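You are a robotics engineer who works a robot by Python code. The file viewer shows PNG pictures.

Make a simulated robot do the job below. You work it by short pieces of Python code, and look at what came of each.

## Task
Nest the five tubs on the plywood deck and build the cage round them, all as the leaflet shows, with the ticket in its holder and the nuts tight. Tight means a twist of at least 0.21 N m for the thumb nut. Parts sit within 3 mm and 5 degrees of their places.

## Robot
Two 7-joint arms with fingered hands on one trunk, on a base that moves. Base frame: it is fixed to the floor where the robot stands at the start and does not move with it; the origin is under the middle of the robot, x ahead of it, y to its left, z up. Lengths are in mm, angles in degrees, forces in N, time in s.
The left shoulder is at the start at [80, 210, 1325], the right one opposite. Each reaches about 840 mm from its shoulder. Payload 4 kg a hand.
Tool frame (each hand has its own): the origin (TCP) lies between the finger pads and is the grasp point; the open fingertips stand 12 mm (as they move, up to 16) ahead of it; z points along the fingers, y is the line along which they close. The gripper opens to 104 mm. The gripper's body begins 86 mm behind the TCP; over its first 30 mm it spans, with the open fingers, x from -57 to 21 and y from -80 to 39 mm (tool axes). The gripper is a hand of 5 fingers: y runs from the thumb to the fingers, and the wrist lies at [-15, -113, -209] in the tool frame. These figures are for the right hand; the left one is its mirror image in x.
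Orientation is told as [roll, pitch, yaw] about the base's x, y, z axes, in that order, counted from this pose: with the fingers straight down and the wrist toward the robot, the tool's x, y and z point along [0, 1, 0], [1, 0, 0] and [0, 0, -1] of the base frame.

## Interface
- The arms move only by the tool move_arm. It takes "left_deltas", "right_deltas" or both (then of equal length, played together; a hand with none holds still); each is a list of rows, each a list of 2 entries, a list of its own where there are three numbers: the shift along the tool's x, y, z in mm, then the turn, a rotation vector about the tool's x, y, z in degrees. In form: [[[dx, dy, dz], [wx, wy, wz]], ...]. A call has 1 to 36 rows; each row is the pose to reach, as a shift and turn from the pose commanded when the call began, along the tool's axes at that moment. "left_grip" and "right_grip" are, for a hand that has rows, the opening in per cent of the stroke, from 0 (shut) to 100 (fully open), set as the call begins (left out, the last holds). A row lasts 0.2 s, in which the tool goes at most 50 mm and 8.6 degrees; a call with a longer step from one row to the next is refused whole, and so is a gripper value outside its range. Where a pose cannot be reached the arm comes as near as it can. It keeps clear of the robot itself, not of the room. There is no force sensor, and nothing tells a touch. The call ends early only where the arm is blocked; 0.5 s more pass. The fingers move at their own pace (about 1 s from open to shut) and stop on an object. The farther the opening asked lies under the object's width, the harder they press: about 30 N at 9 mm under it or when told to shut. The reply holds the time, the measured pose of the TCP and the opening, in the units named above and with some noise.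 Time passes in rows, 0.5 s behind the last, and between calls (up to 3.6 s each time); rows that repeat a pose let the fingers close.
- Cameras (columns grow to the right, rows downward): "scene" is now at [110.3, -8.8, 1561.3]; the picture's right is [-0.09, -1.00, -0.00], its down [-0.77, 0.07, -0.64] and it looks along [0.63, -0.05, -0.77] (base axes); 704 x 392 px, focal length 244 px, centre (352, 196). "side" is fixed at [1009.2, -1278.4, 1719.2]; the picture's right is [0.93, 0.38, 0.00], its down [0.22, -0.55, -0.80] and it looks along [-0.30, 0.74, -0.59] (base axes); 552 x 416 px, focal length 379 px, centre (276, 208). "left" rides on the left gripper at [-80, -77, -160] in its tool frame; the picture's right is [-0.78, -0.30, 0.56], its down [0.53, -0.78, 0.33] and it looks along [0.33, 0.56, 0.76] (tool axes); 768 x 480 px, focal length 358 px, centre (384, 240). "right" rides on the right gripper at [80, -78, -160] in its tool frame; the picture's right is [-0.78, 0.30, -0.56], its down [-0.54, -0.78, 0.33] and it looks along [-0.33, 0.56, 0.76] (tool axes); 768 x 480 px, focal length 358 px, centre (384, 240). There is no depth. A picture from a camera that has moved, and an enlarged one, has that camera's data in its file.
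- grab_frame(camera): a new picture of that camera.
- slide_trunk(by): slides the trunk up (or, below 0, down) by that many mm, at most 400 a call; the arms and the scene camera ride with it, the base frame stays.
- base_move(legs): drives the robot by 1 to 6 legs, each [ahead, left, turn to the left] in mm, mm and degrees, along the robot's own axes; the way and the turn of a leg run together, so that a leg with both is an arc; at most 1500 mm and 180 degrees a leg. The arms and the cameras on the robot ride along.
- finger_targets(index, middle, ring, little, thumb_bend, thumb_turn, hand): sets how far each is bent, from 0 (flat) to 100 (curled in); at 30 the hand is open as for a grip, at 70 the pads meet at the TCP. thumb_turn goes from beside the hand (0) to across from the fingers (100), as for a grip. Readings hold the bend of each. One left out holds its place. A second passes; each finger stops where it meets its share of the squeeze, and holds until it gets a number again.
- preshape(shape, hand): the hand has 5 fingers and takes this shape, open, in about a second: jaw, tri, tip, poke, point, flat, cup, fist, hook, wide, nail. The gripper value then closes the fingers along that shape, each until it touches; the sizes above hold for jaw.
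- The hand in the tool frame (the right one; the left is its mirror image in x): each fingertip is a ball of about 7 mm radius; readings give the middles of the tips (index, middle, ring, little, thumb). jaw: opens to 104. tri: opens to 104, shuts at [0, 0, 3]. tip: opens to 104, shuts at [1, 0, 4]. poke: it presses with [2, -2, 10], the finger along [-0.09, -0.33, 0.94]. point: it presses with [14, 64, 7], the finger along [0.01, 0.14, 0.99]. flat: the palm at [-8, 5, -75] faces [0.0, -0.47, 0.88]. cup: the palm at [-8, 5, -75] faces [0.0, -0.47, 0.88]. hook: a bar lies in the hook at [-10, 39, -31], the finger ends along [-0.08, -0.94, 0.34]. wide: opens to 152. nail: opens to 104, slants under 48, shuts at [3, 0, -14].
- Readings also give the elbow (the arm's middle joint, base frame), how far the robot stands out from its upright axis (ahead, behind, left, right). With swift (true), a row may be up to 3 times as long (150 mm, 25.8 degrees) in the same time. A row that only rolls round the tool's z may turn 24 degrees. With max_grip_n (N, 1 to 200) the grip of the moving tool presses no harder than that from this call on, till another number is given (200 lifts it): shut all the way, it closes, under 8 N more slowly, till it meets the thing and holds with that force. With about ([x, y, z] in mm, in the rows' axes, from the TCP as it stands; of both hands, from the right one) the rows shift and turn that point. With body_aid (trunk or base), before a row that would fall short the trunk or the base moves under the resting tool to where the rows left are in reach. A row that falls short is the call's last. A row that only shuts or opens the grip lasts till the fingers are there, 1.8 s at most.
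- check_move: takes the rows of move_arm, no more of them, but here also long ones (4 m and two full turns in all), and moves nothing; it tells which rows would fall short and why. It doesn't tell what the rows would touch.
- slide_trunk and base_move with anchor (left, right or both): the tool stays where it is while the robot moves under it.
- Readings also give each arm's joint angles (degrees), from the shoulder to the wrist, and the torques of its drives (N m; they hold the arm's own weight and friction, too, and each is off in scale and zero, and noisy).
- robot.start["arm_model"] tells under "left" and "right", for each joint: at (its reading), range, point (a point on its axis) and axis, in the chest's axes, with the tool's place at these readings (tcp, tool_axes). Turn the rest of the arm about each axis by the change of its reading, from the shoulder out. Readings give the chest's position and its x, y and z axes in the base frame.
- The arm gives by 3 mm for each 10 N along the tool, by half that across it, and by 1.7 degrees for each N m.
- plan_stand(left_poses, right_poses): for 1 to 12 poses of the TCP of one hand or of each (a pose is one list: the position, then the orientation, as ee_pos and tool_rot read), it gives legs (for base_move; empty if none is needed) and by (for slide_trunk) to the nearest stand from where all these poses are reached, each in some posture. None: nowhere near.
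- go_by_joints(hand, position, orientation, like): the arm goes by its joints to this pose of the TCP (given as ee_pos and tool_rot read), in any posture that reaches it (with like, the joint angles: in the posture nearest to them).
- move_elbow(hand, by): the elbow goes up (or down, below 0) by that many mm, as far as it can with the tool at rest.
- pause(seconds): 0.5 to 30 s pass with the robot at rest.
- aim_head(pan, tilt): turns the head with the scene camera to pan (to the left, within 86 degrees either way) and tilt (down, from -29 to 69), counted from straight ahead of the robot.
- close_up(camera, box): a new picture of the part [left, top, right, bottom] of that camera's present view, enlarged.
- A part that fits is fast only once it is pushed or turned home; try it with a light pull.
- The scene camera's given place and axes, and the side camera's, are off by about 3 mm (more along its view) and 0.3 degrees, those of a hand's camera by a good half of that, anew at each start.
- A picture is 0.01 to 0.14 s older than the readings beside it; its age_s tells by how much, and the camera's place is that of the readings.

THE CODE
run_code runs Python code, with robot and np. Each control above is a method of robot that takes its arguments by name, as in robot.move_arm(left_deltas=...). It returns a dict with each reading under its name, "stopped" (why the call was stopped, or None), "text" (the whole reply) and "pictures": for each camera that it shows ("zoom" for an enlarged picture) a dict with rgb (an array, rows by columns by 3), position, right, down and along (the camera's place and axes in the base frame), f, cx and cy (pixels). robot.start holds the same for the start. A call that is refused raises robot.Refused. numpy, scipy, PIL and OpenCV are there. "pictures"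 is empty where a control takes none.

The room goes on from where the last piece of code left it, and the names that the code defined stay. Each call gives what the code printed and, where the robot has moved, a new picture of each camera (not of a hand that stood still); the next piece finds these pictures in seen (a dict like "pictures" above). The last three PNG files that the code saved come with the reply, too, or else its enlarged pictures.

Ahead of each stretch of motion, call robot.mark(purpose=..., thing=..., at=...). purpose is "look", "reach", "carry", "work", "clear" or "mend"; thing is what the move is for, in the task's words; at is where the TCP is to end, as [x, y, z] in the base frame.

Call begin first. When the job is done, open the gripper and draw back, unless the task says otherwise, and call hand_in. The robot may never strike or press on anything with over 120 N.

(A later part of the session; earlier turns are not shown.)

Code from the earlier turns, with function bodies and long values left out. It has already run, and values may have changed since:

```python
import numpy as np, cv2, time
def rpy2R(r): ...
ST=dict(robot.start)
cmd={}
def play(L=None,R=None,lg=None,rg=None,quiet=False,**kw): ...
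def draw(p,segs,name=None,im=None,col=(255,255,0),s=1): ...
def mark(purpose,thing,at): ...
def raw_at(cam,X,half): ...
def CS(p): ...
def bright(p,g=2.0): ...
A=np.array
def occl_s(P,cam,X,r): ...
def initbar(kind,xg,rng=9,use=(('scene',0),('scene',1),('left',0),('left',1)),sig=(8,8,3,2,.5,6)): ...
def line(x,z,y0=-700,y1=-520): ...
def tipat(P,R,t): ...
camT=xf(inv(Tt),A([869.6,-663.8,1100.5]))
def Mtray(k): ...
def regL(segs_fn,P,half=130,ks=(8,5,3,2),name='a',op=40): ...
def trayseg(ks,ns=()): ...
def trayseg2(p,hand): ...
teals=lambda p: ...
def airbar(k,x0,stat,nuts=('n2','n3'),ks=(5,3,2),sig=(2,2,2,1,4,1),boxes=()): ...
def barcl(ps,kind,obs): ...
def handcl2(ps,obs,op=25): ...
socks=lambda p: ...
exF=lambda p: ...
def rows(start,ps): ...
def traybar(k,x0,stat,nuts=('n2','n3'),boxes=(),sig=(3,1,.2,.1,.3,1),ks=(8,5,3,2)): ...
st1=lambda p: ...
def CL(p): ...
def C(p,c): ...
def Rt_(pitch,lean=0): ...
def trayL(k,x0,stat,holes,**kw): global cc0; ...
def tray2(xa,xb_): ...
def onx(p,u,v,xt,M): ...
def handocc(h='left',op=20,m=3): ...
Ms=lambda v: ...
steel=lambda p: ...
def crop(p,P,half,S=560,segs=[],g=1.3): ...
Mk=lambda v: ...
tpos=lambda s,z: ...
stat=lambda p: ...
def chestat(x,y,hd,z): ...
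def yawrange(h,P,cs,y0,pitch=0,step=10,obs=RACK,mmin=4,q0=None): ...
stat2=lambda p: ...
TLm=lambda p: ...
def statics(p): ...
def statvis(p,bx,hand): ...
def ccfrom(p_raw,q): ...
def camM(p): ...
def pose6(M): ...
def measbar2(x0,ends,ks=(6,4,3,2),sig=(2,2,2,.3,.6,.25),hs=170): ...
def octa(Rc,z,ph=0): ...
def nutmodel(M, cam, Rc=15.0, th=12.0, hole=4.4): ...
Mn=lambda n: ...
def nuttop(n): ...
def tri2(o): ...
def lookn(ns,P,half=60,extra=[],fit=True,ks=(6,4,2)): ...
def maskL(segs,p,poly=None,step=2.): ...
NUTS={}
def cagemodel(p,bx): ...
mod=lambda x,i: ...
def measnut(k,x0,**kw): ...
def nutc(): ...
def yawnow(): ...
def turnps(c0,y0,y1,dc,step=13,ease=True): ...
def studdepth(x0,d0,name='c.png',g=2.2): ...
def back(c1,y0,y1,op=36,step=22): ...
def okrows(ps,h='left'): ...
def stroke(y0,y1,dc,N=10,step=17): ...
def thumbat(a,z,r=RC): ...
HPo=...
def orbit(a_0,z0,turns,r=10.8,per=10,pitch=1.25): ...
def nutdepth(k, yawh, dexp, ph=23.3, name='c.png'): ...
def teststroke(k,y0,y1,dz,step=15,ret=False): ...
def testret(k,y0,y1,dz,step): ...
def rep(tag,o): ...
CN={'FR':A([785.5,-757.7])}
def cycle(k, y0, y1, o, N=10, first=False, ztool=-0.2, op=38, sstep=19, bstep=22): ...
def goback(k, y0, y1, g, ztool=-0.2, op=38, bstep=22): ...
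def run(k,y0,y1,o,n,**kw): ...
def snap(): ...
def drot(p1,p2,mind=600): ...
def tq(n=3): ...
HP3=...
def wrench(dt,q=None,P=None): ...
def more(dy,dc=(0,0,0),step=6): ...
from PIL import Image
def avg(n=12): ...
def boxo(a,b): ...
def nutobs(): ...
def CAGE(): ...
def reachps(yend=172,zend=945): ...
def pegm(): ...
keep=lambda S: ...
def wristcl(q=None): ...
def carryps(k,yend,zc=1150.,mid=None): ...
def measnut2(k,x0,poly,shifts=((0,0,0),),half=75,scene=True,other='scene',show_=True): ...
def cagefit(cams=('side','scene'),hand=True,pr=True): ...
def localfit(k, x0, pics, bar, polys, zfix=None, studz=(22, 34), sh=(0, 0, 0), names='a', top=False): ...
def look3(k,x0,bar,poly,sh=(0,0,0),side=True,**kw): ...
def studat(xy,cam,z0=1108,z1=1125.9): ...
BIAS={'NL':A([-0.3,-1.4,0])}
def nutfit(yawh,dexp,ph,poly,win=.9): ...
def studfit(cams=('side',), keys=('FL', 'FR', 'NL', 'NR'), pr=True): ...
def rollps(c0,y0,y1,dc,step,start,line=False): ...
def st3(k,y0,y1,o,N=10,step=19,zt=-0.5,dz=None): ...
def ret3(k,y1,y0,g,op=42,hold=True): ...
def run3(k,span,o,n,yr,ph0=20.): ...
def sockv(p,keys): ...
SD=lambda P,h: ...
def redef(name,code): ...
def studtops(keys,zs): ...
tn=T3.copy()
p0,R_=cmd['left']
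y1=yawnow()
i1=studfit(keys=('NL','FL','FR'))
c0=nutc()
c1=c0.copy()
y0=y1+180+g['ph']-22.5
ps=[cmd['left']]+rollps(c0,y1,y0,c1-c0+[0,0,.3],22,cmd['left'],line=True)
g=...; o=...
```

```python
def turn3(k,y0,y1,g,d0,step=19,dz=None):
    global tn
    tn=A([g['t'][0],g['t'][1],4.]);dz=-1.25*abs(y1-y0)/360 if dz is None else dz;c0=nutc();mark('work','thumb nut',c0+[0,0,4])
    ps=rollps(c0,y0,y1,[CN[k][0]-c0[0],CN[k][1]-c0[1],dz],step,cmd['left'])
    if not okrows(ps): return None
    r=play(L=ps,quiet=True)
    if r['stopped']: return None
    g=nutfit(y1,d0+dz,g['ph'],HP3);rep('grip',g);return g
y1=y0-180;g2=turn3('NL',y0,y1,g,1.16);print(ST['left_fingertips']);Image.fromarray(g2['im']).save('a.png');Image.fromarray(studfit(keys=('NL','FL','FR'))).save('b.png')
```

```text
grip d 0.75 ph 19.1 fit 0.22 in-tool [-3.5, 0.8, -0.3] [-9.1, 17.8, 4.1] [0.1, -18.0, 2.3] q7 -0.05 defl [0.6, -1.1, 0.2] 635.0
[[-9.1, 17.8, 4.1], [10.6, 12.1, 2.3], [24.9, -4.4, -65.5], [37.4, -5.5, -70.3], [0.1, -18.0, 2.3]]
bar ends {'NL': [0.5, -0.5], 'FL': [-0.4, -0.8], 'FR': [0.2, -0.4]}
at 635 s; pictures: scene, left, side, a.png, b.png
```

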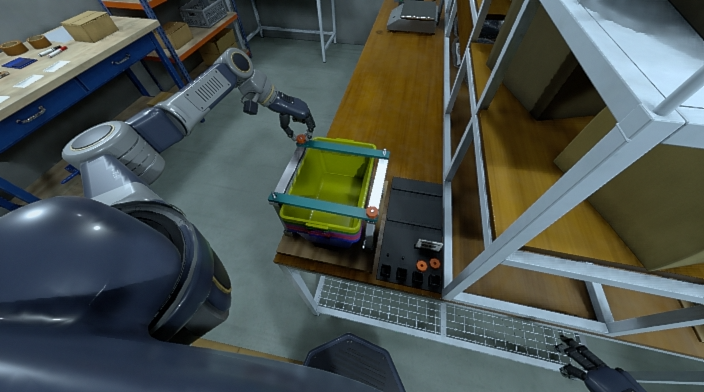

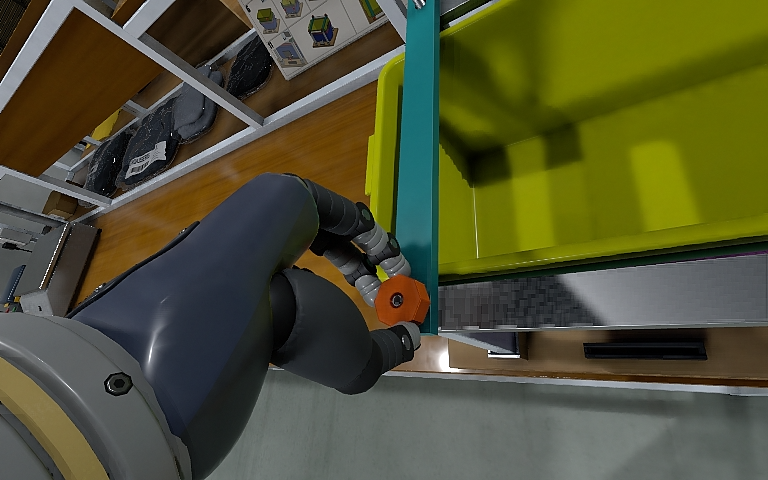

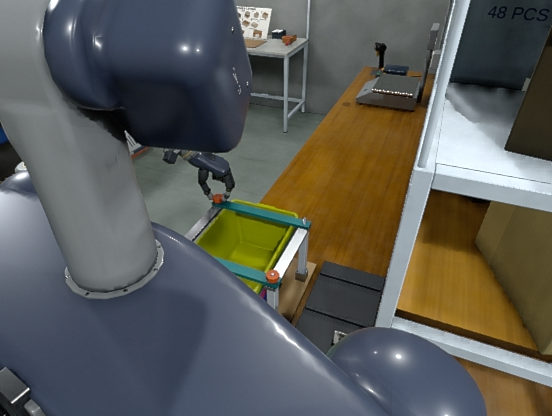

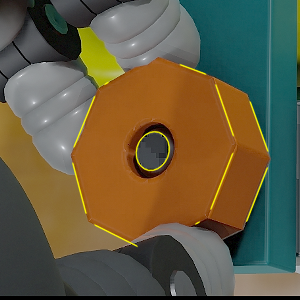

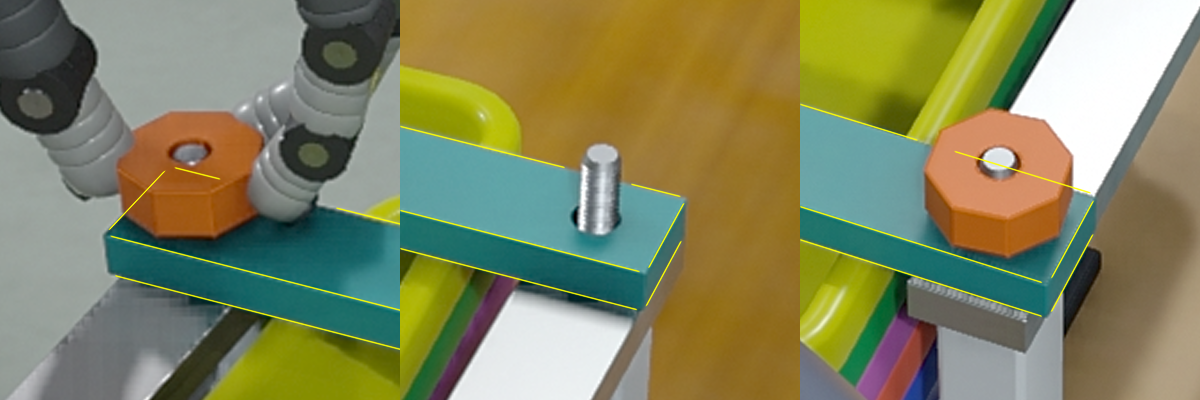

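```python
T3=A([-2.9,0.5,4.])
def back3(k,y1,y0,g,d,op=40,zt=-0.3):
    global tn
    tn=A([g['t'][0],g['t'][1],4.]);c1=nutc()+BIAS.get(k,A([0,0,0.]))*abs(y0-y1)/180+[0,0,-(g['t'][2]-zt)*.5];tn=T3.copy();c0=nutc()
    ps=[cmd['left']]+rollps(c0,y1,y0,c1-c0,22.5,cmd['left'],line=True)
    if not okrows(ps): return None
    r=play(L=ps,lg=op,quiet=True)
    if r['stopped']: return None
    o=nutfit(y0,d,(g['ph']+y1-y0)%45,HPo);rep('open',o);return o
def shut3(y0,o,N=25):
    r=play(L=[cmd['left']],lg=0,max_grip_n=N,quiet=True);g=nutfit(y0,o['d'],o['ph'],HP3);rep('shut',g);return g
def run4(k,g,d,spans,yr,ph0=21.5):
    # from the grip at a stroke's end: back, shut, turn; ends in the grip
    ims=[]
    for span in spans:
        y1=yawnow();y1+=360*round((yr-120-y1)/360);y0=y1+g['ph']-ph0;y0+=45*round((yr-y0)/45)
        o=back3(k,y1,y0,g,d)
        if o is None: g=None;break
        ims.append(o['im']);d=(o['d']+d)/2
        if abs(o['t'][0]-T3[0])>2.8 or abs(o['t'][1]-T3[1])>3.5 or abs(o['ph']-ph0)>6 or o['sc']>.9: print('off centre (open)');g=o;break
        s=shut3(y0,o)
        if abs(s['t'][0]-T3[0])>3.2 or s['sc']>.9: print('off centre (shut)');g=s;break
        g=turn3(k,y0,y0-span,s,d);
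        if g is None: break
        ims.append(g['im']);lag=(g['ph']-s['ph']+22.5)%45-22.5;d-=1.25*(span-max(lag,0))/360
        if abs(lag)>6 or abs(g['t'][0]-s['t'][0])>2 or g['sc']>.9: print('nut lags',round(lag,1));break
    if ims: Image.fromarray(np.hstack(ims[-6:])).save('a.png')
    print('d now %.2f'%d,'yaw',round(yawnow(),1));return g,d
BIAS['NL']=A([-.3,.3,0]);g,dn=run4('NL',g2,0.55,[180,180],195);Image.fromarray(studfit(keys=('NL','FL','FR'))).save('b.png')
```

```text
open d 0.61 ph 21.4 fit 0.35 in-tool [-1.2, 0.7, 0.1] [-9.3, 27.6, 4.3] [1.3, -28.6, 2.6] q7 -0.03 defl [1.2, -0.8, -0.8] 638.5
 shut d 0.51 ph 21.7 fit 0.33 in-tool [-2.6, -1.0, 0.1] [-8.5, 17.8, 3.3] [-0.1, -20.4, 3.6] q7 0.01 defl [1.2, -1.3, -1.0] 639.8
 grip d 0.14 ph 19.5 fit 0.22 in-tool [-3.7, -0.5, 0.1] [-8.3, 17.2, 3.9] [0.3, -19.0, 1.7] q7 -0.03 defl [1.4, -1.9, 0.4] 642.9
 open d -0.22 ph 21.8 fit 0.44 in-tool [-2.9, -0.1, -0.1] [-8.7, 28.0, 3.7] [0.4, -29.1, 3.2] q7 -0.06 defl [0.8, -1.9, -0.2] 646.5
 shut d -0.24 ph 22.0 fit 0.28 in-tool [-3.1, -1.8, -0.2] [-9.0, 18.2, 3.2] [0.5, -20.3, 3.7] q7 -0.04 defl [0.7, -1.9, -0.4] 647.8
 grip d -0.58 ph 20.0 fit 0.17 in-tool [-3.8, -0.6, -0.3] [-7.8, 16.9, 3.7] [-0.2, -19.7, 3.3] q7 0.05 defl [-0.3, -2.1, -1.5] 651.4
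d now -0.76 yaw 20.3
bar ends {'NL': [1.2, -1.2], 'FL': [0.4, -0.9], 'FR': [0.2, -0.5]}
at 651 s; pictures: scene, left, side, a.png, b.png
```

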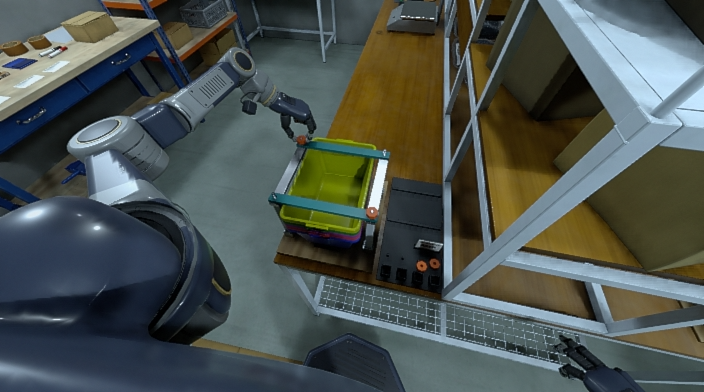

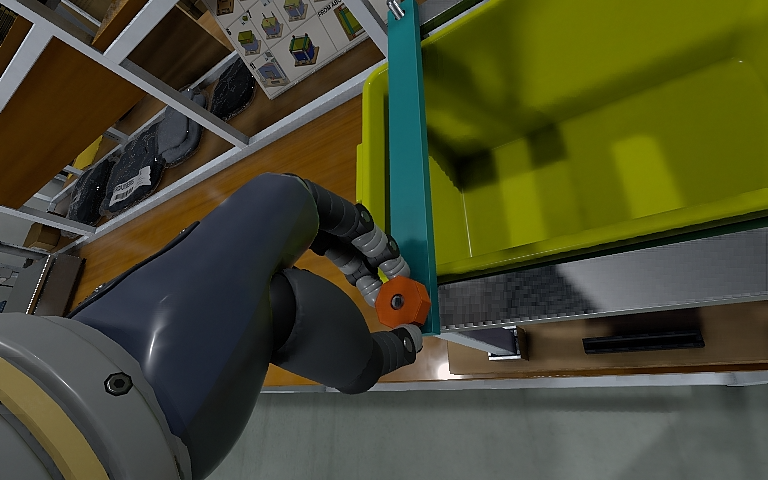

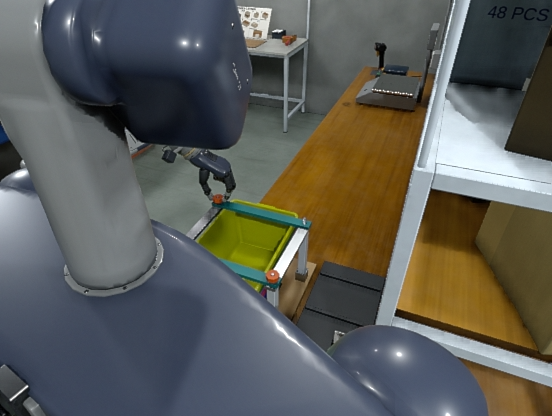

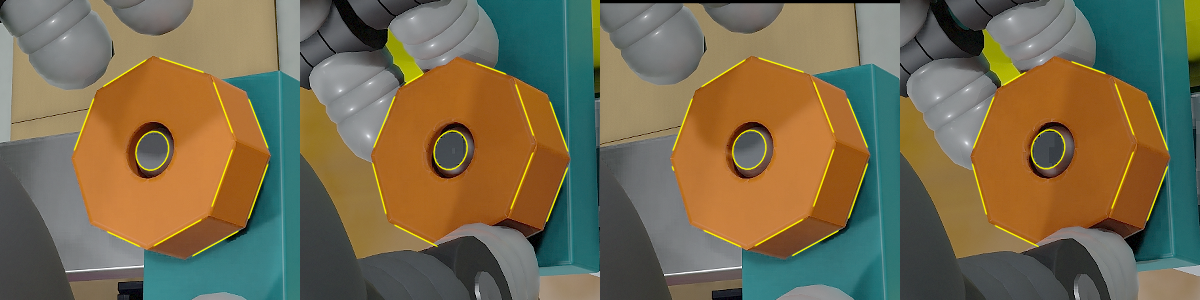

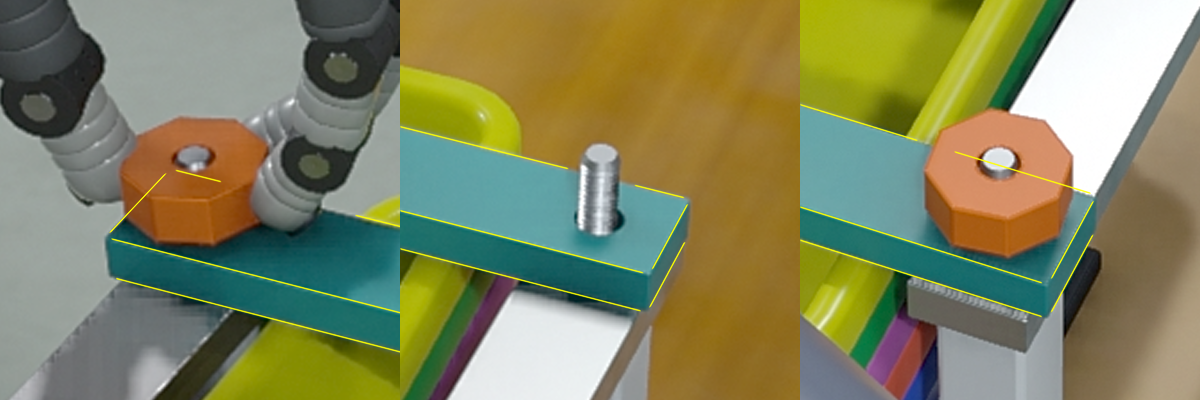

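```python
def seat3(k,g,d,ymin,step=24,nmax=8):
    # turn on in short steps till the nut lags
    ph0=g['ph'];t0=A(ST['left_joint torques']);ims=[]
    for i in range(nmax):
        y=yawnow();y+=360*round((ymin+100-y)/360)
        if y-step<ymin: print('range used');break
        ps=turnps(nutc(),y,y-step,[0,0,-1.25*step/360],step=8.4,ease=False)
        if not okrows(ps): break
        r=play(L=ps,quiet=True);g=nutfit(y-step,d,g['ph'],HP3);rep('seat y%.0f'%(y-step),g);ims.append(g['im'])
        lag=(g['ph']-ph0+15)%45-15;d-=1.25*step/360
        print('   lag %.1f yaw lag %.1f'%(lag,(ST['left_tool_rot'][2]-(y-step)+180)%360-180))
        if lag>3.5 or g['sc']>.9 or abs(g['t'][0]-tn[0])>2.5: break
    if ims: Image.fromarray(np.hstack(ims[-6:])).save('a.png')
    return g,d
g,dn=run4('NL',g,dn,[100],195)
if g is not None and abs(g['ph']-21)<4: g,dn=seat3('NL',g,dn,5)
```

```text
open d -0.86 ph 21.6 fit 0.39 in-tool [-2.0, 1.2, -0.8] [-7.8, 28.1, 4.3] [0.3, -29.0, 3.3] q7 -0.06 defl [0.4, -1.1, 0.4] 655.0
 shut d -0.88 ph 21.5 fit 0.48 in-tool [-2.6, 1.0, -0.9] [-9.2, 18.7, 4.5] [-0.2, -16.9, 2.5] q7 -0.05 defl [0.3, -1.2, 0.2] 656.3
 grip d -1.14 ph 19.6 fit 0.42 in-tool [-3.4, 1.3, -0.6] [-9.2, 18.7, 4.5] [0.1, -16.5, 2.7] q7 0.02 defl [-0.5, -1.0, -0.6] 658.6
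d now -1.16 yaw 98.8
 seat y75 d -1.22 ph 19.9 fit 0.48 in-tool [-3.4, 1.2, -0.4] [-7.6, 18.7, 4.1] [0.1, -16.5, 2.7] q7 0.03 defl [1.0, -0.6, -0.1] 659.8
   lag 0.3 yaw lag -0.0
 seat y51 d -1.22 ph 14.2 fit 0.50 in-tool [-3.7, 1.1, -0.5] [-10.8, 18.4, 3.7] [0.8, -16.8, 2.1] q7 -0.03 defl [0.9, -0.7, 0.8] 660.8
   lag -5.5 yaw lag -0.0
 seat y27 d -1.14 ph 20.5 fit 0.39 in-tool [-4.4, 1.5, -0.6] [-8.1, 19.7, 3.8] [-0.5, -16.5, 3.2] q7 0.0 defl [0.6, -0.5, 1.0] 661.8
   lag 0.9 yaw lag -0.1
range used
at 662 s; pictures: scene, left, side, a.png
```

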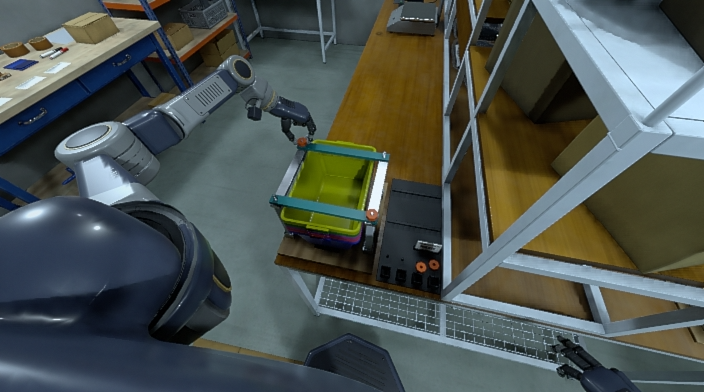

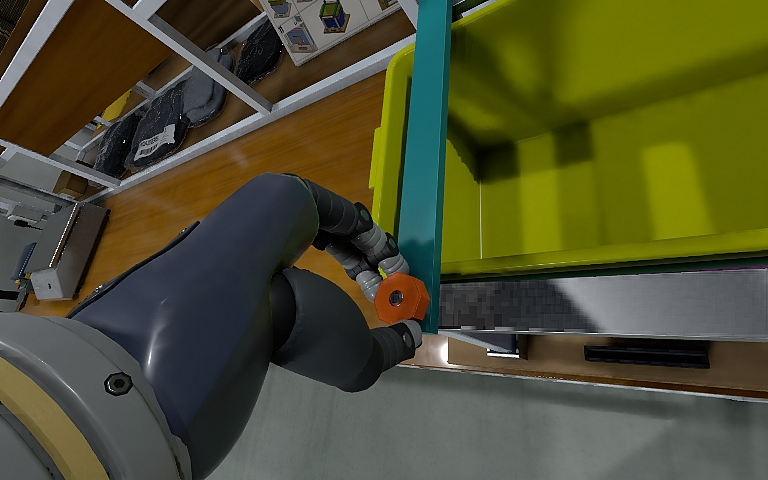

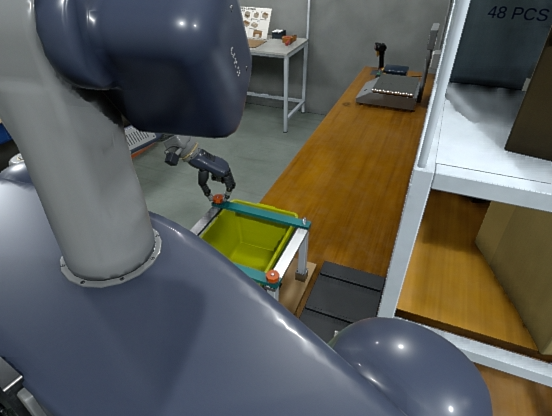

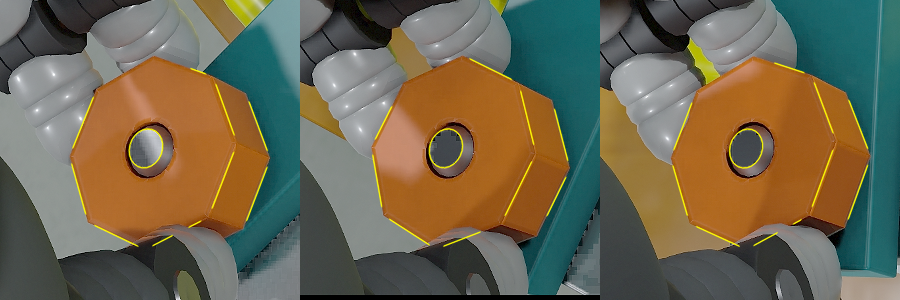

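```python
def bit3(dy,g,d=-1.3):
    y=yawnow();ps=turnps(nutc(),y,y-dy,[0,0,0],step=6.5,ease=False)
    if not okrows(ps): return g
    r=play(L=ps,quiet=True);g2=nutfit(y-dy,d,(g['ph']+dy/3)%45,HP3);rep('bit y%.0f'%(y-dy),g2)
    print('   nut turned %.1f of %.1f'%(dy-((g2['ph']-g['ph']+15)%45-15),dy),'yaw lag %.1f'%((ST['left_tool_rot'][2]-(y-dy)+180)%360-180),ST['left_fingertips'][1],ST['left_joint torques']);Image.fromarray(g2['im']).save('a.png');return g2
print(ST['left_joint torques'],ST['left_joint angles']);g=bit3(12,g)
```

```text
[-0.62, 14.96, 4.37, 1.8, 0.96, -0.03, 0.0] [60.4, 81.6, -87.6, 55.3, 115.8, -68.7, -66.2]
 bit y15 d -1.24 ph 24.5 fit 0.30 in-tool [-4.1, 1.4, -0.8] [-8.1, 19.7, 3.8] [-1.4, -17.1, 3.2] q7 0.01 defl [0.5, -0.7, 1.2] 662.6
   nut turned 8.0 of 12.0 yaw lag 0.2 [8.8, 13.9, 3.2] [0.11, 16.47, 3.6, 1.99, 0.71, -0.22, 0.01]
at 663 s; pictures: scene, left, side, a.png
```

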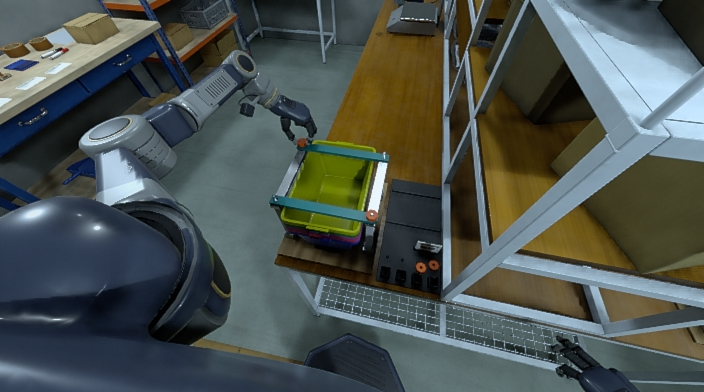

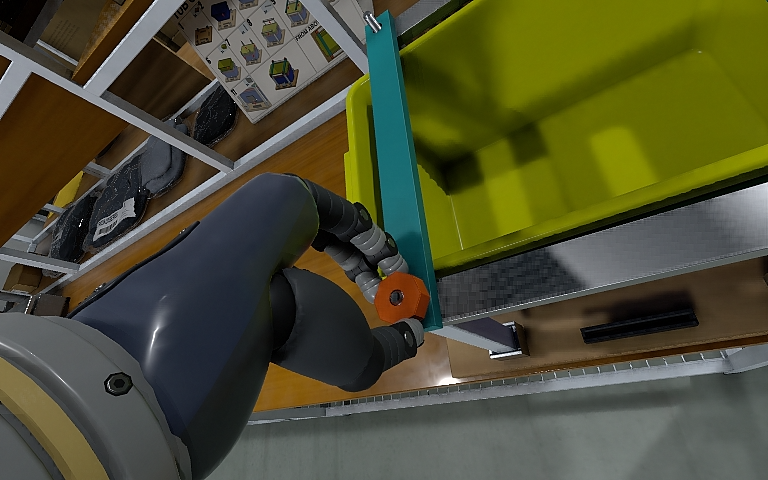

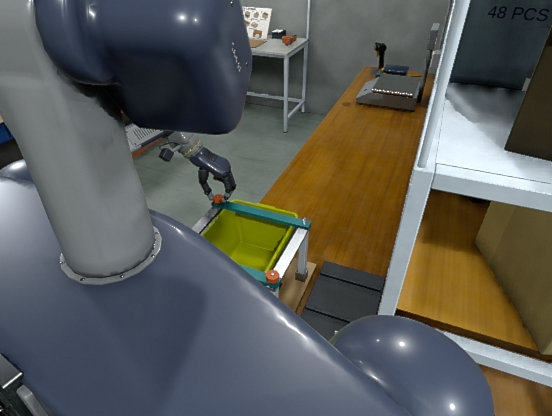

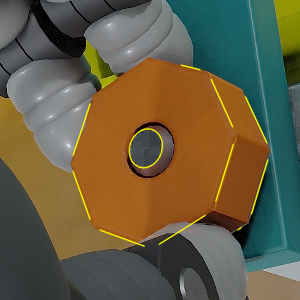

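```python
g=bit3(12,g)
if abs(g['t'][0]-tn[0])<2.5 and g['sc']<.9 and (ST['left_tool_rot'][2]-yawnow())<.55: g=bit3(11,g)
print(ST['left_joint angles'],ST['left_fingertips']);Image.fromarray(studfit(keys=('NL','FL','FR'))).save('b.png')
```

```text
bit y3 d -1.56 ph 24.0 fit 0.49 in-tool [-4.0, 1.9, -0.7] [-8.1, 19.7, 3.8] [-0.8, -17.2, 3.1] q7 -0.06 defl [0.1, 0.0, 0.9] 663.4
   nut turned 12.6 of 12.0 yaw lag 0.2 [8.8, 13.9, 3.2] [-0.31, 17.84, 3.24, 1.3, 0.69, -0.48, -0.06]
 bit y-8 d -1.40 ph 23.2 fit 0.53 in-tool [-3.7, 1.6, -0.5] [-8.1, 19.7, 3.8] [-1.9, -17.3, 2.3] q7 -0.11 defl [0.6, -0.2, 0.2] 664.3
   nut turned 11.7 of 11.0 yaw lag 0.1 [8.8, 13.9, 3.2] [0.09, 18.45, 2.19, 1.12, 0.44, -0.82, -0.11]
[42.1, 82.9, -84.0, 24.0, 118.0, -96.1, -106.0] [[-8.1, 19.7, 3.8], [8.8, 13.9, 3.2], [24.9, -5.4, -65.1], [37.3, -4.9, -70.4], [-1.9, -17.3, 2.3]]
bar ends {'NL': [-0.2, -1.5], 'FL': [-0.8, -1.7], 'FR': [0.3, -0.7]}
at 664 s; pictures: scene, left, side, a.png, b.png
```

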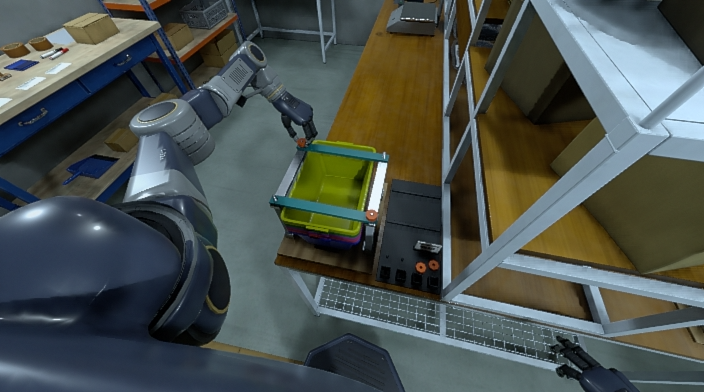

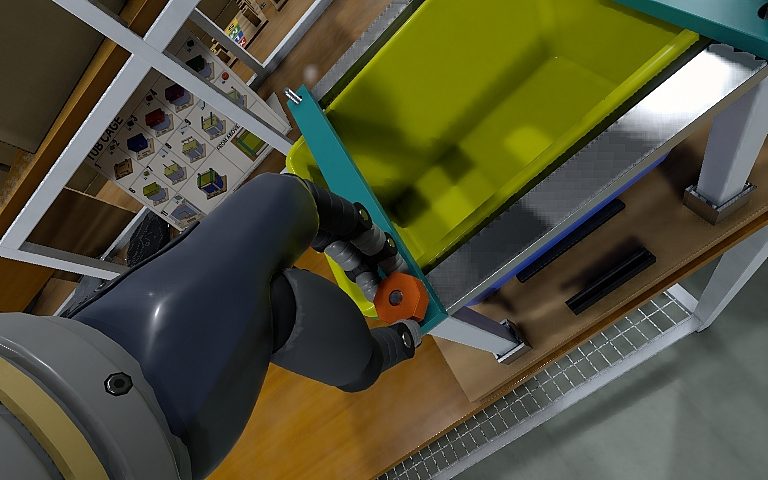

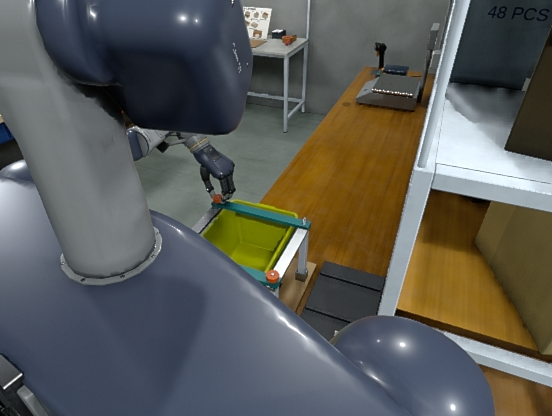

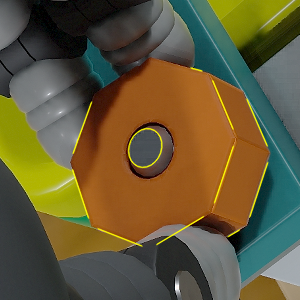

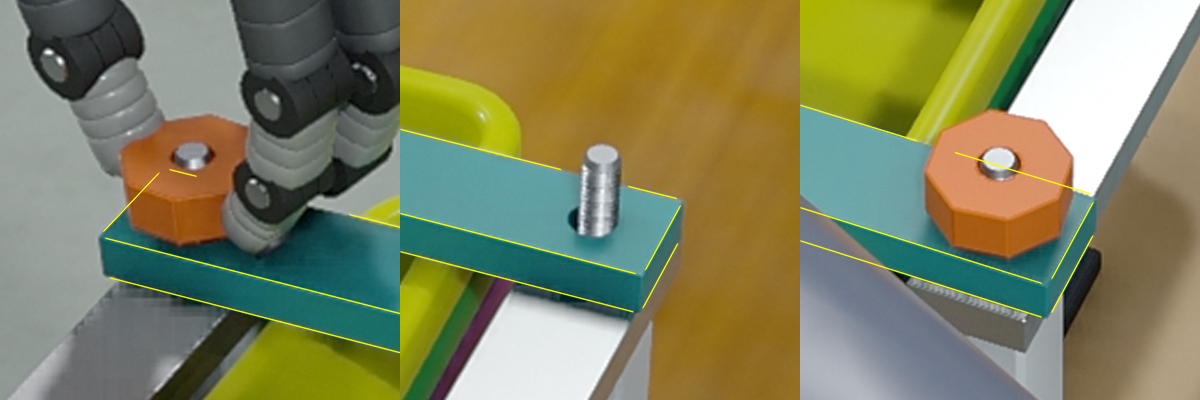

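```python
T3=A([-1.2,0.5,4.]);y1=yawnow();y0=y1+90+g['ph']-21.5
o=back3('NL',y1,y0,g,-1.5)
if o is not None and abs(o['t'][0]-T3[0])<2.8:
    g=shut3(y0,o);tn=A([g['t'][0],g['t'][1],4.]);tq0=A(ST['left_joint torques']);print(tq0,ST['left_fingertips'],nutc())
    g=bit3(13,g,-1.5)
    if (ST['left_tool_rot'][2]-yawnow())<.4 and abs(g['t'][0]-tn[0])<2.5: g=bit3(13,g,-1.5)
    wrench(A(ST['left_joint torques'])-tq0)
```

```text
open d -1.48 ph 21.4 fit 0.28 in-tool [-0.2, 2.6, -0.4] [-8.1, 28.1, 4.7] [-0.3, -29.0, 2.5] q7 -0.06 defl [-1.1, -0.5, 0.3] 667.6
 shut d -1.66 ph 21.7 fit 0.48 in-tool [-0.8, 1.1, 0.0] [-9.2, 18.1, 4.3] [0.0, -18.3, 1.8] q7 -0.04 defl [0.3, 0.6, -0.1] 669.3
[-0.4 13.3  3.9 -0.2 -0.2  0.8 -0. ] [[-9.2, 18.1, 4.3], [8.9, 17.2, 2.2], [24.3, -6.1, -61.1], [35.5, -7.9, -66.0], [0.0, -18.3, 1.8]] [ 533.6 -548.3 1119.2]
 bit y71 d -1.60 ph 32.7 fit 0.61 in-tool [-1.9, 1.8, -0.0] [-8.3, 18.9, 3.3] [-2.8, -16.9, 2.1] q7 -0.05 defl [0.1, 0.0, 0.0] 670.3
   nut turned 1.9 of 13.0 yaw lag 0.1 [10.8, 15.3, 3.7] [-0.66, 13.41, 4.63, 1.04, 0.15, 1.28, -0.05]
 bit y58 d -1.60 ph 33.7 fit 0.63 in-tool [-1.7, 1.8, -0.3] [-8.3, 18.9, 3.3] [-2.8, -16.9, 2.1] q7 -0.13 defl [0.3, -0.3, 0.0] 671.2
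   nut turned 12.1 of 13.0 yaw lag -0.0 [10.8, 15.3, 3.7] [-1.23, 13.85, 5.23, 0.91, 0.31, 1.01, -0.13]
F [ 1.7 -0.9  3.4] Mz -0.243 +- 0.080 res [-0.6  0.4 -0.   0.1 -0.5 -0.2  0.2]
at 671 s; pictures: scene, left, side, a.png
```

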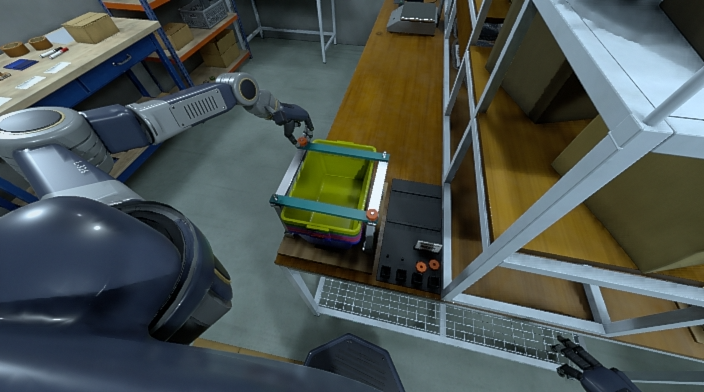

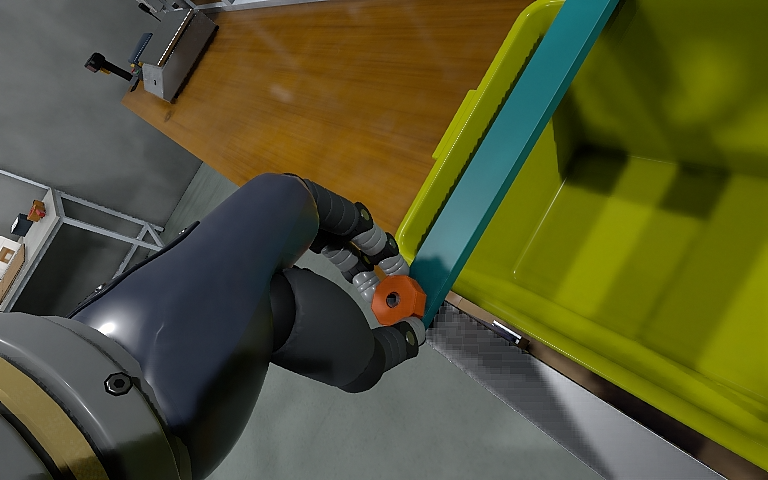

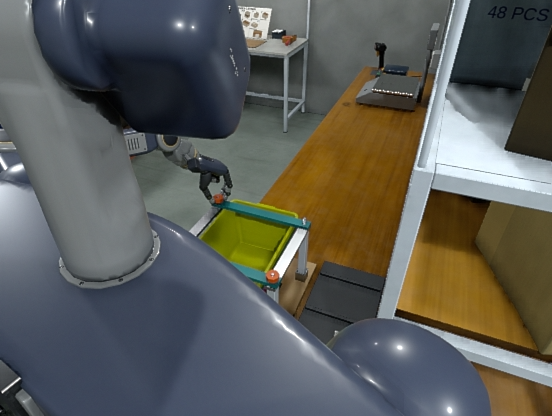

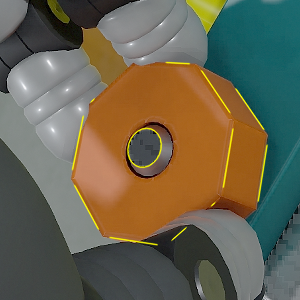

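```python
for i in range(3):
    g0=g;g=bit3(13,g,-1.7);w=wrench(A(ST['left_joint torques'])-tq0)
    if ST['left_fingertips'][4][0]<-5 or abs(g['t'][0]-tn[0])>3 or g['sc']>1.1 or (g['ph']-21.7+15)%45-15>22: break
Image.fromarray(studfit(keys=('NL','FL','FR'))).save('b.png')
```

```text
bit y45 d -1.52 ph 33.8 fit 0.70 in-tool [-1.1, 1.6, -0.3] [-9.5, 19.2, 4.0] [-1.9, -16.5, 1.7] q7 -0.08 defl [0.4, -0.3, -0.2] 672.0
   nut turned 12.9 of 13.0 yaw lag 0.3 [10.8, 15.3, 3.7] [-1.37, 13.75, 4.03, 2.07, 0.54, 0.18, -0.08]
F [ 2.3 -3.9  3.1] Mz -0.256 +- 0.077 res [-0.4 -1.1  1.4 -1.2 -0.1 -0.7 -0. ]
 bit y32 d -1.40 ph 35.2 fit 0.48 in-tool [-1.1, 1.7, -0.1] [-8.5, 17.8, 4.9] [-1.9, -16.5, 1.7] q7 -0.13 defl [0.3, -0.4, -0.1] 672.8
   nut turned 11.6 of 13.0 yaw lag 0.7 [10.8, 15.3, 3.7] [-1.6, 14.46, 4.38, 2.19, 0.86, -0.39, -0.13]
F [ 2.3 -5.4  5.4] Mz -0.426 +- 0.075 res [ 0.2 -1.3  1.6 -0.3 -0.4 -0.3 -0. ]
 bit y19 d -1.48 ph 37.1 fit 0.38 in-tool [-1.8, 2.0, -0.3] [-8.5, 17.8, 4.9] [-1.9, -16.5, 1.7] q7 -0.18 defl [0.1, 0.2, -1.7] 673.6
   nut turned 11.1 of 13.0 yaw lag 0.6 [10.0, 15.4, 3.4] [-1.15, 15.6, 3.58, 2.64, 0.82, -1.01, -0.18]
F [ 1.5 -7.2  6.9] Mz -0.579 +- 0.073 res [ 0.2 -2.9  4.  -1.8 -0.5 -0.9 -0.2]
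bar ends {'NL': [0.1, -1.4], 'FL': [-0.7, -2.2], 'FR': [0.3, -0.6]}
at 674 s; pictures: scene, left, side, a.png, b.png
```

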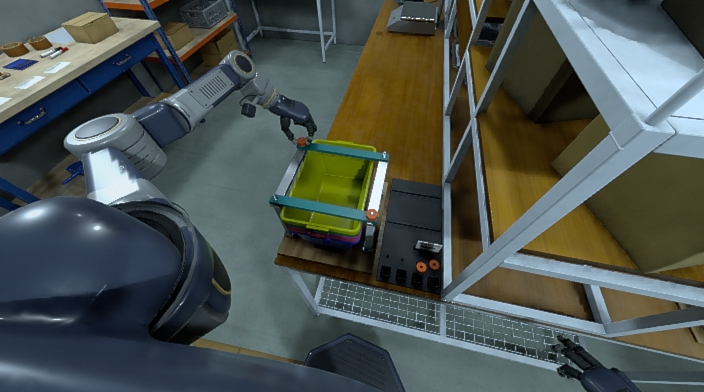

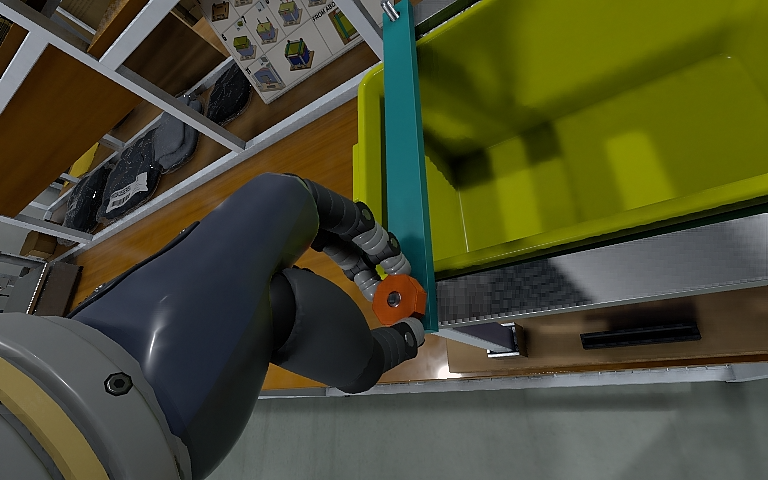

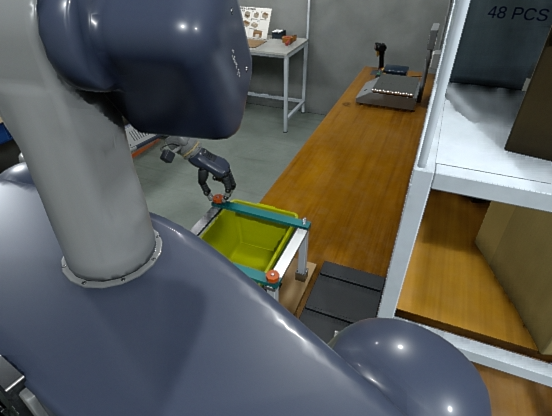

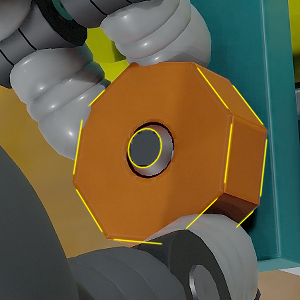

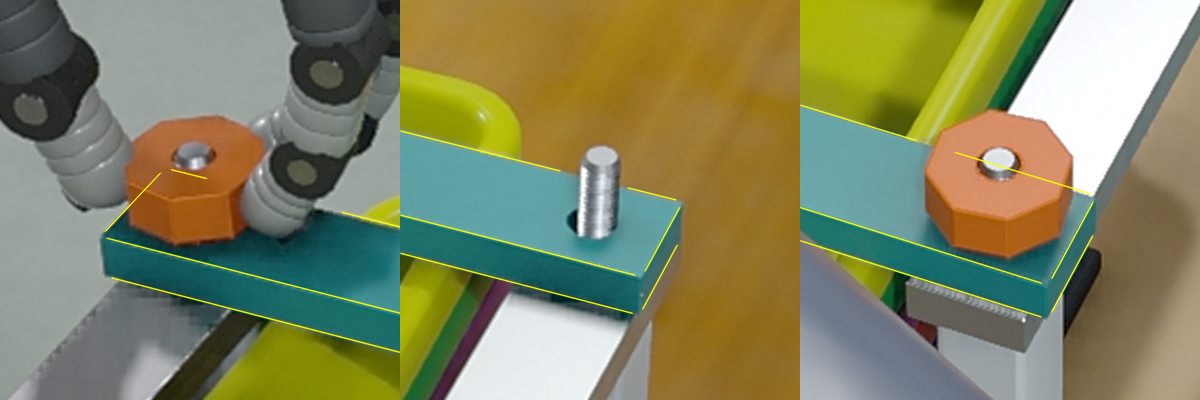

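```python
def release3(g,d=-1.7,op=42):
    t1=A(ST['left_joint torques']);r1=A(ST['left_tool_rot']);s1=snap();f1=ST['left_fingertips']
    mark('clear','thumb nut',cmd['left'][0]);r=play(L=[cmd['left']],lg=op,quiet=True)
    t2=A(ST['left_joint torques']);s2=snap();print('torques',t1,t2,'rot',r1,ST['left_tool_rot']);w=wrench(t1-t2);dr=drot(s2,s1);print(dr,'-> %.2f Nm'%(dr[0][2]/1.7))
    o=nutfit(yawnow(),d,g['ph'],HPo);rep('open',o);print('abs angle held %.1f open %.1f'%(g['x'][5]%45,o['x'][5]%45));Image.fromarray(np.hstack([g['im'],o['im']])).save('a.png');return o
g=bit3(10,g,-1.7);o=release3(g);Image.fromarray(studfit(keys=('NL','FL','FR'))).save('b.png')
```

```text
bit y9 d -1.40 ph 1.6 fit 0.53 in-tool [0.6, 1.2, 0.3] [-9.0, 16.7, 3.5] [-2.1, -18.5, 3.2] q7 -0.47 defl [0.6, -1.3, -0.1] 674.6
   nut turned 0.5 of 10.0 yaw lag 0.7 [7.2, 17.0, 4.0] [-0.23, 16.4, 3.4, 1.06, 0.22, 0.13, -0.47]
torques [-0.2 16.4  3.4  1.1  0.2  0.1 -0.5] [-0.4 16.   3.4  1.3  0.6  0.1  0. ] rot [ 0.  -0.2  9.2] [-0.1, -0.1, 8.6]
F [-1.6  1.2 -0.2] Mz -0.499 +- 0.072 res [ 0.1  0.2 -0.3  0.2  0.   0.1  0. ]
(array([ 0.1, -0.1,  0.7,  0.2, -0.3,  0.2]), 300) -> 0.42 Nm
 open d -1.24 ph 2.4 fit 0.27 in-tool [0.1, 1.8, -0.2] [-9.0, 29.1, 3.9] [0.1, -29.8, 2.8] q7 0.0 defl [-0.7, -0.1, -0.6] 676.1
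abs angle held 10.1 open 11.0
bar ends {'NL': [-0.1, -1.3], 'FL': [-1.0, -2.2], 'FR': [0.2, -0.5]}
at 676 s; pictures: scene, left, side, a.png, b.png
```

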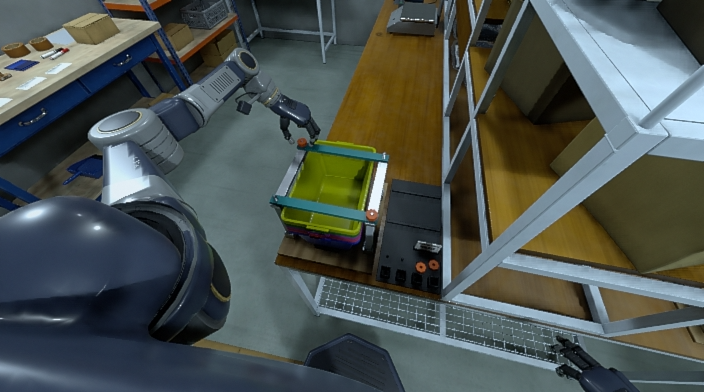

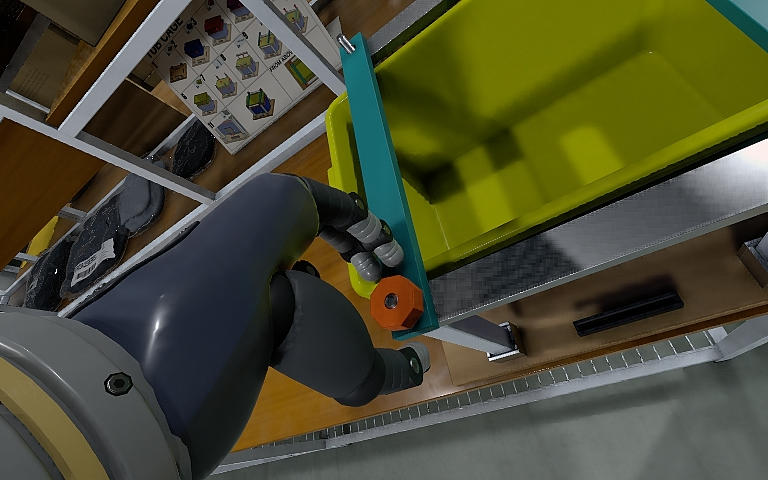

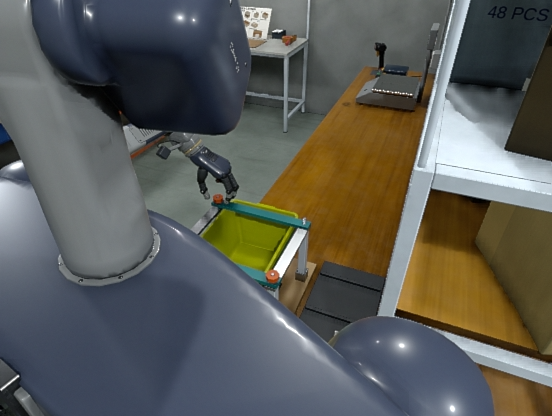

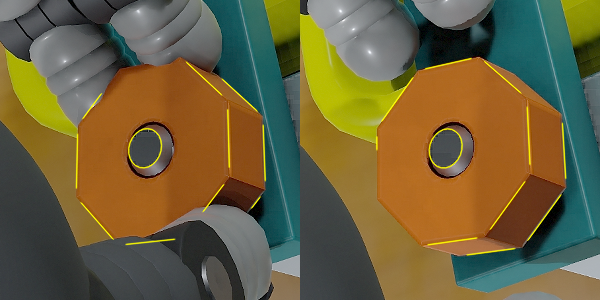

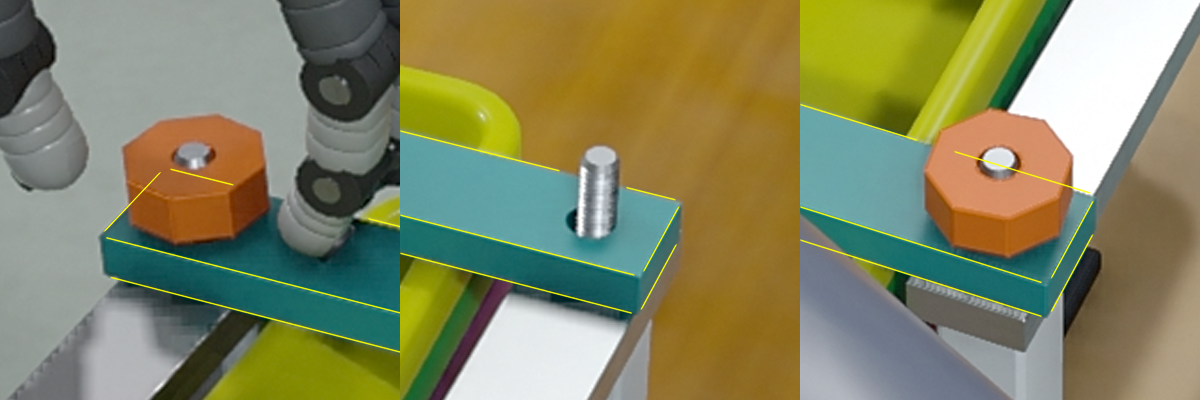

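```python
NUTS['NL']=1125.4
Rt=rpy2R(ST['left_tool_rot']);Pt=A(ST['left_ee_pos'])+A([2.5,.5,2.7])
cax=A([[-0.78,-0.30,0.56],[0.53,-0.78,0.33],[0.33,0.56,0.76]]).T
def cambox(hx=21,hy=21,z0=-25,z1=-1): return A([camT+cax@[a*hx,b*hy,z] for a in(-1,1) for b in(-1,1) for z in(z0,z1)])
B=cambox()@Rt.T+Pt;E=[B[[i,j]] for i in range(8) for j in range(i) if bin(i^j).count('1')==1];cc=B.mean(0)
ims=[crop(p,cc+[20,10,0],70,S=700,segs=E,g=1.6)[1] for p in(SD(cc,80),CS(raw_at('scene',cc,80)))];Image.fromarray(np.hstack(ims)).save('a.png')
p=CS(raw_at('scene',[975,-765,915],55));draw(bright(p,1.6),nuttop('n2')+nuttop('n3')+[A([[1014,-824,916],[1014,-700,916]]),A([[1014,-824,897],[1014,-700,897]]),A([[1014,-824,916],[1014,-824,1000]]),A([[1014,-852,916],[1014,-852,1000]]),A([[930,-715.7,949.8],[1000,-713.5,949.8]])],'b.png',s=1.7)
```

```text
at 676 s; pictures: a.png, b.png
```

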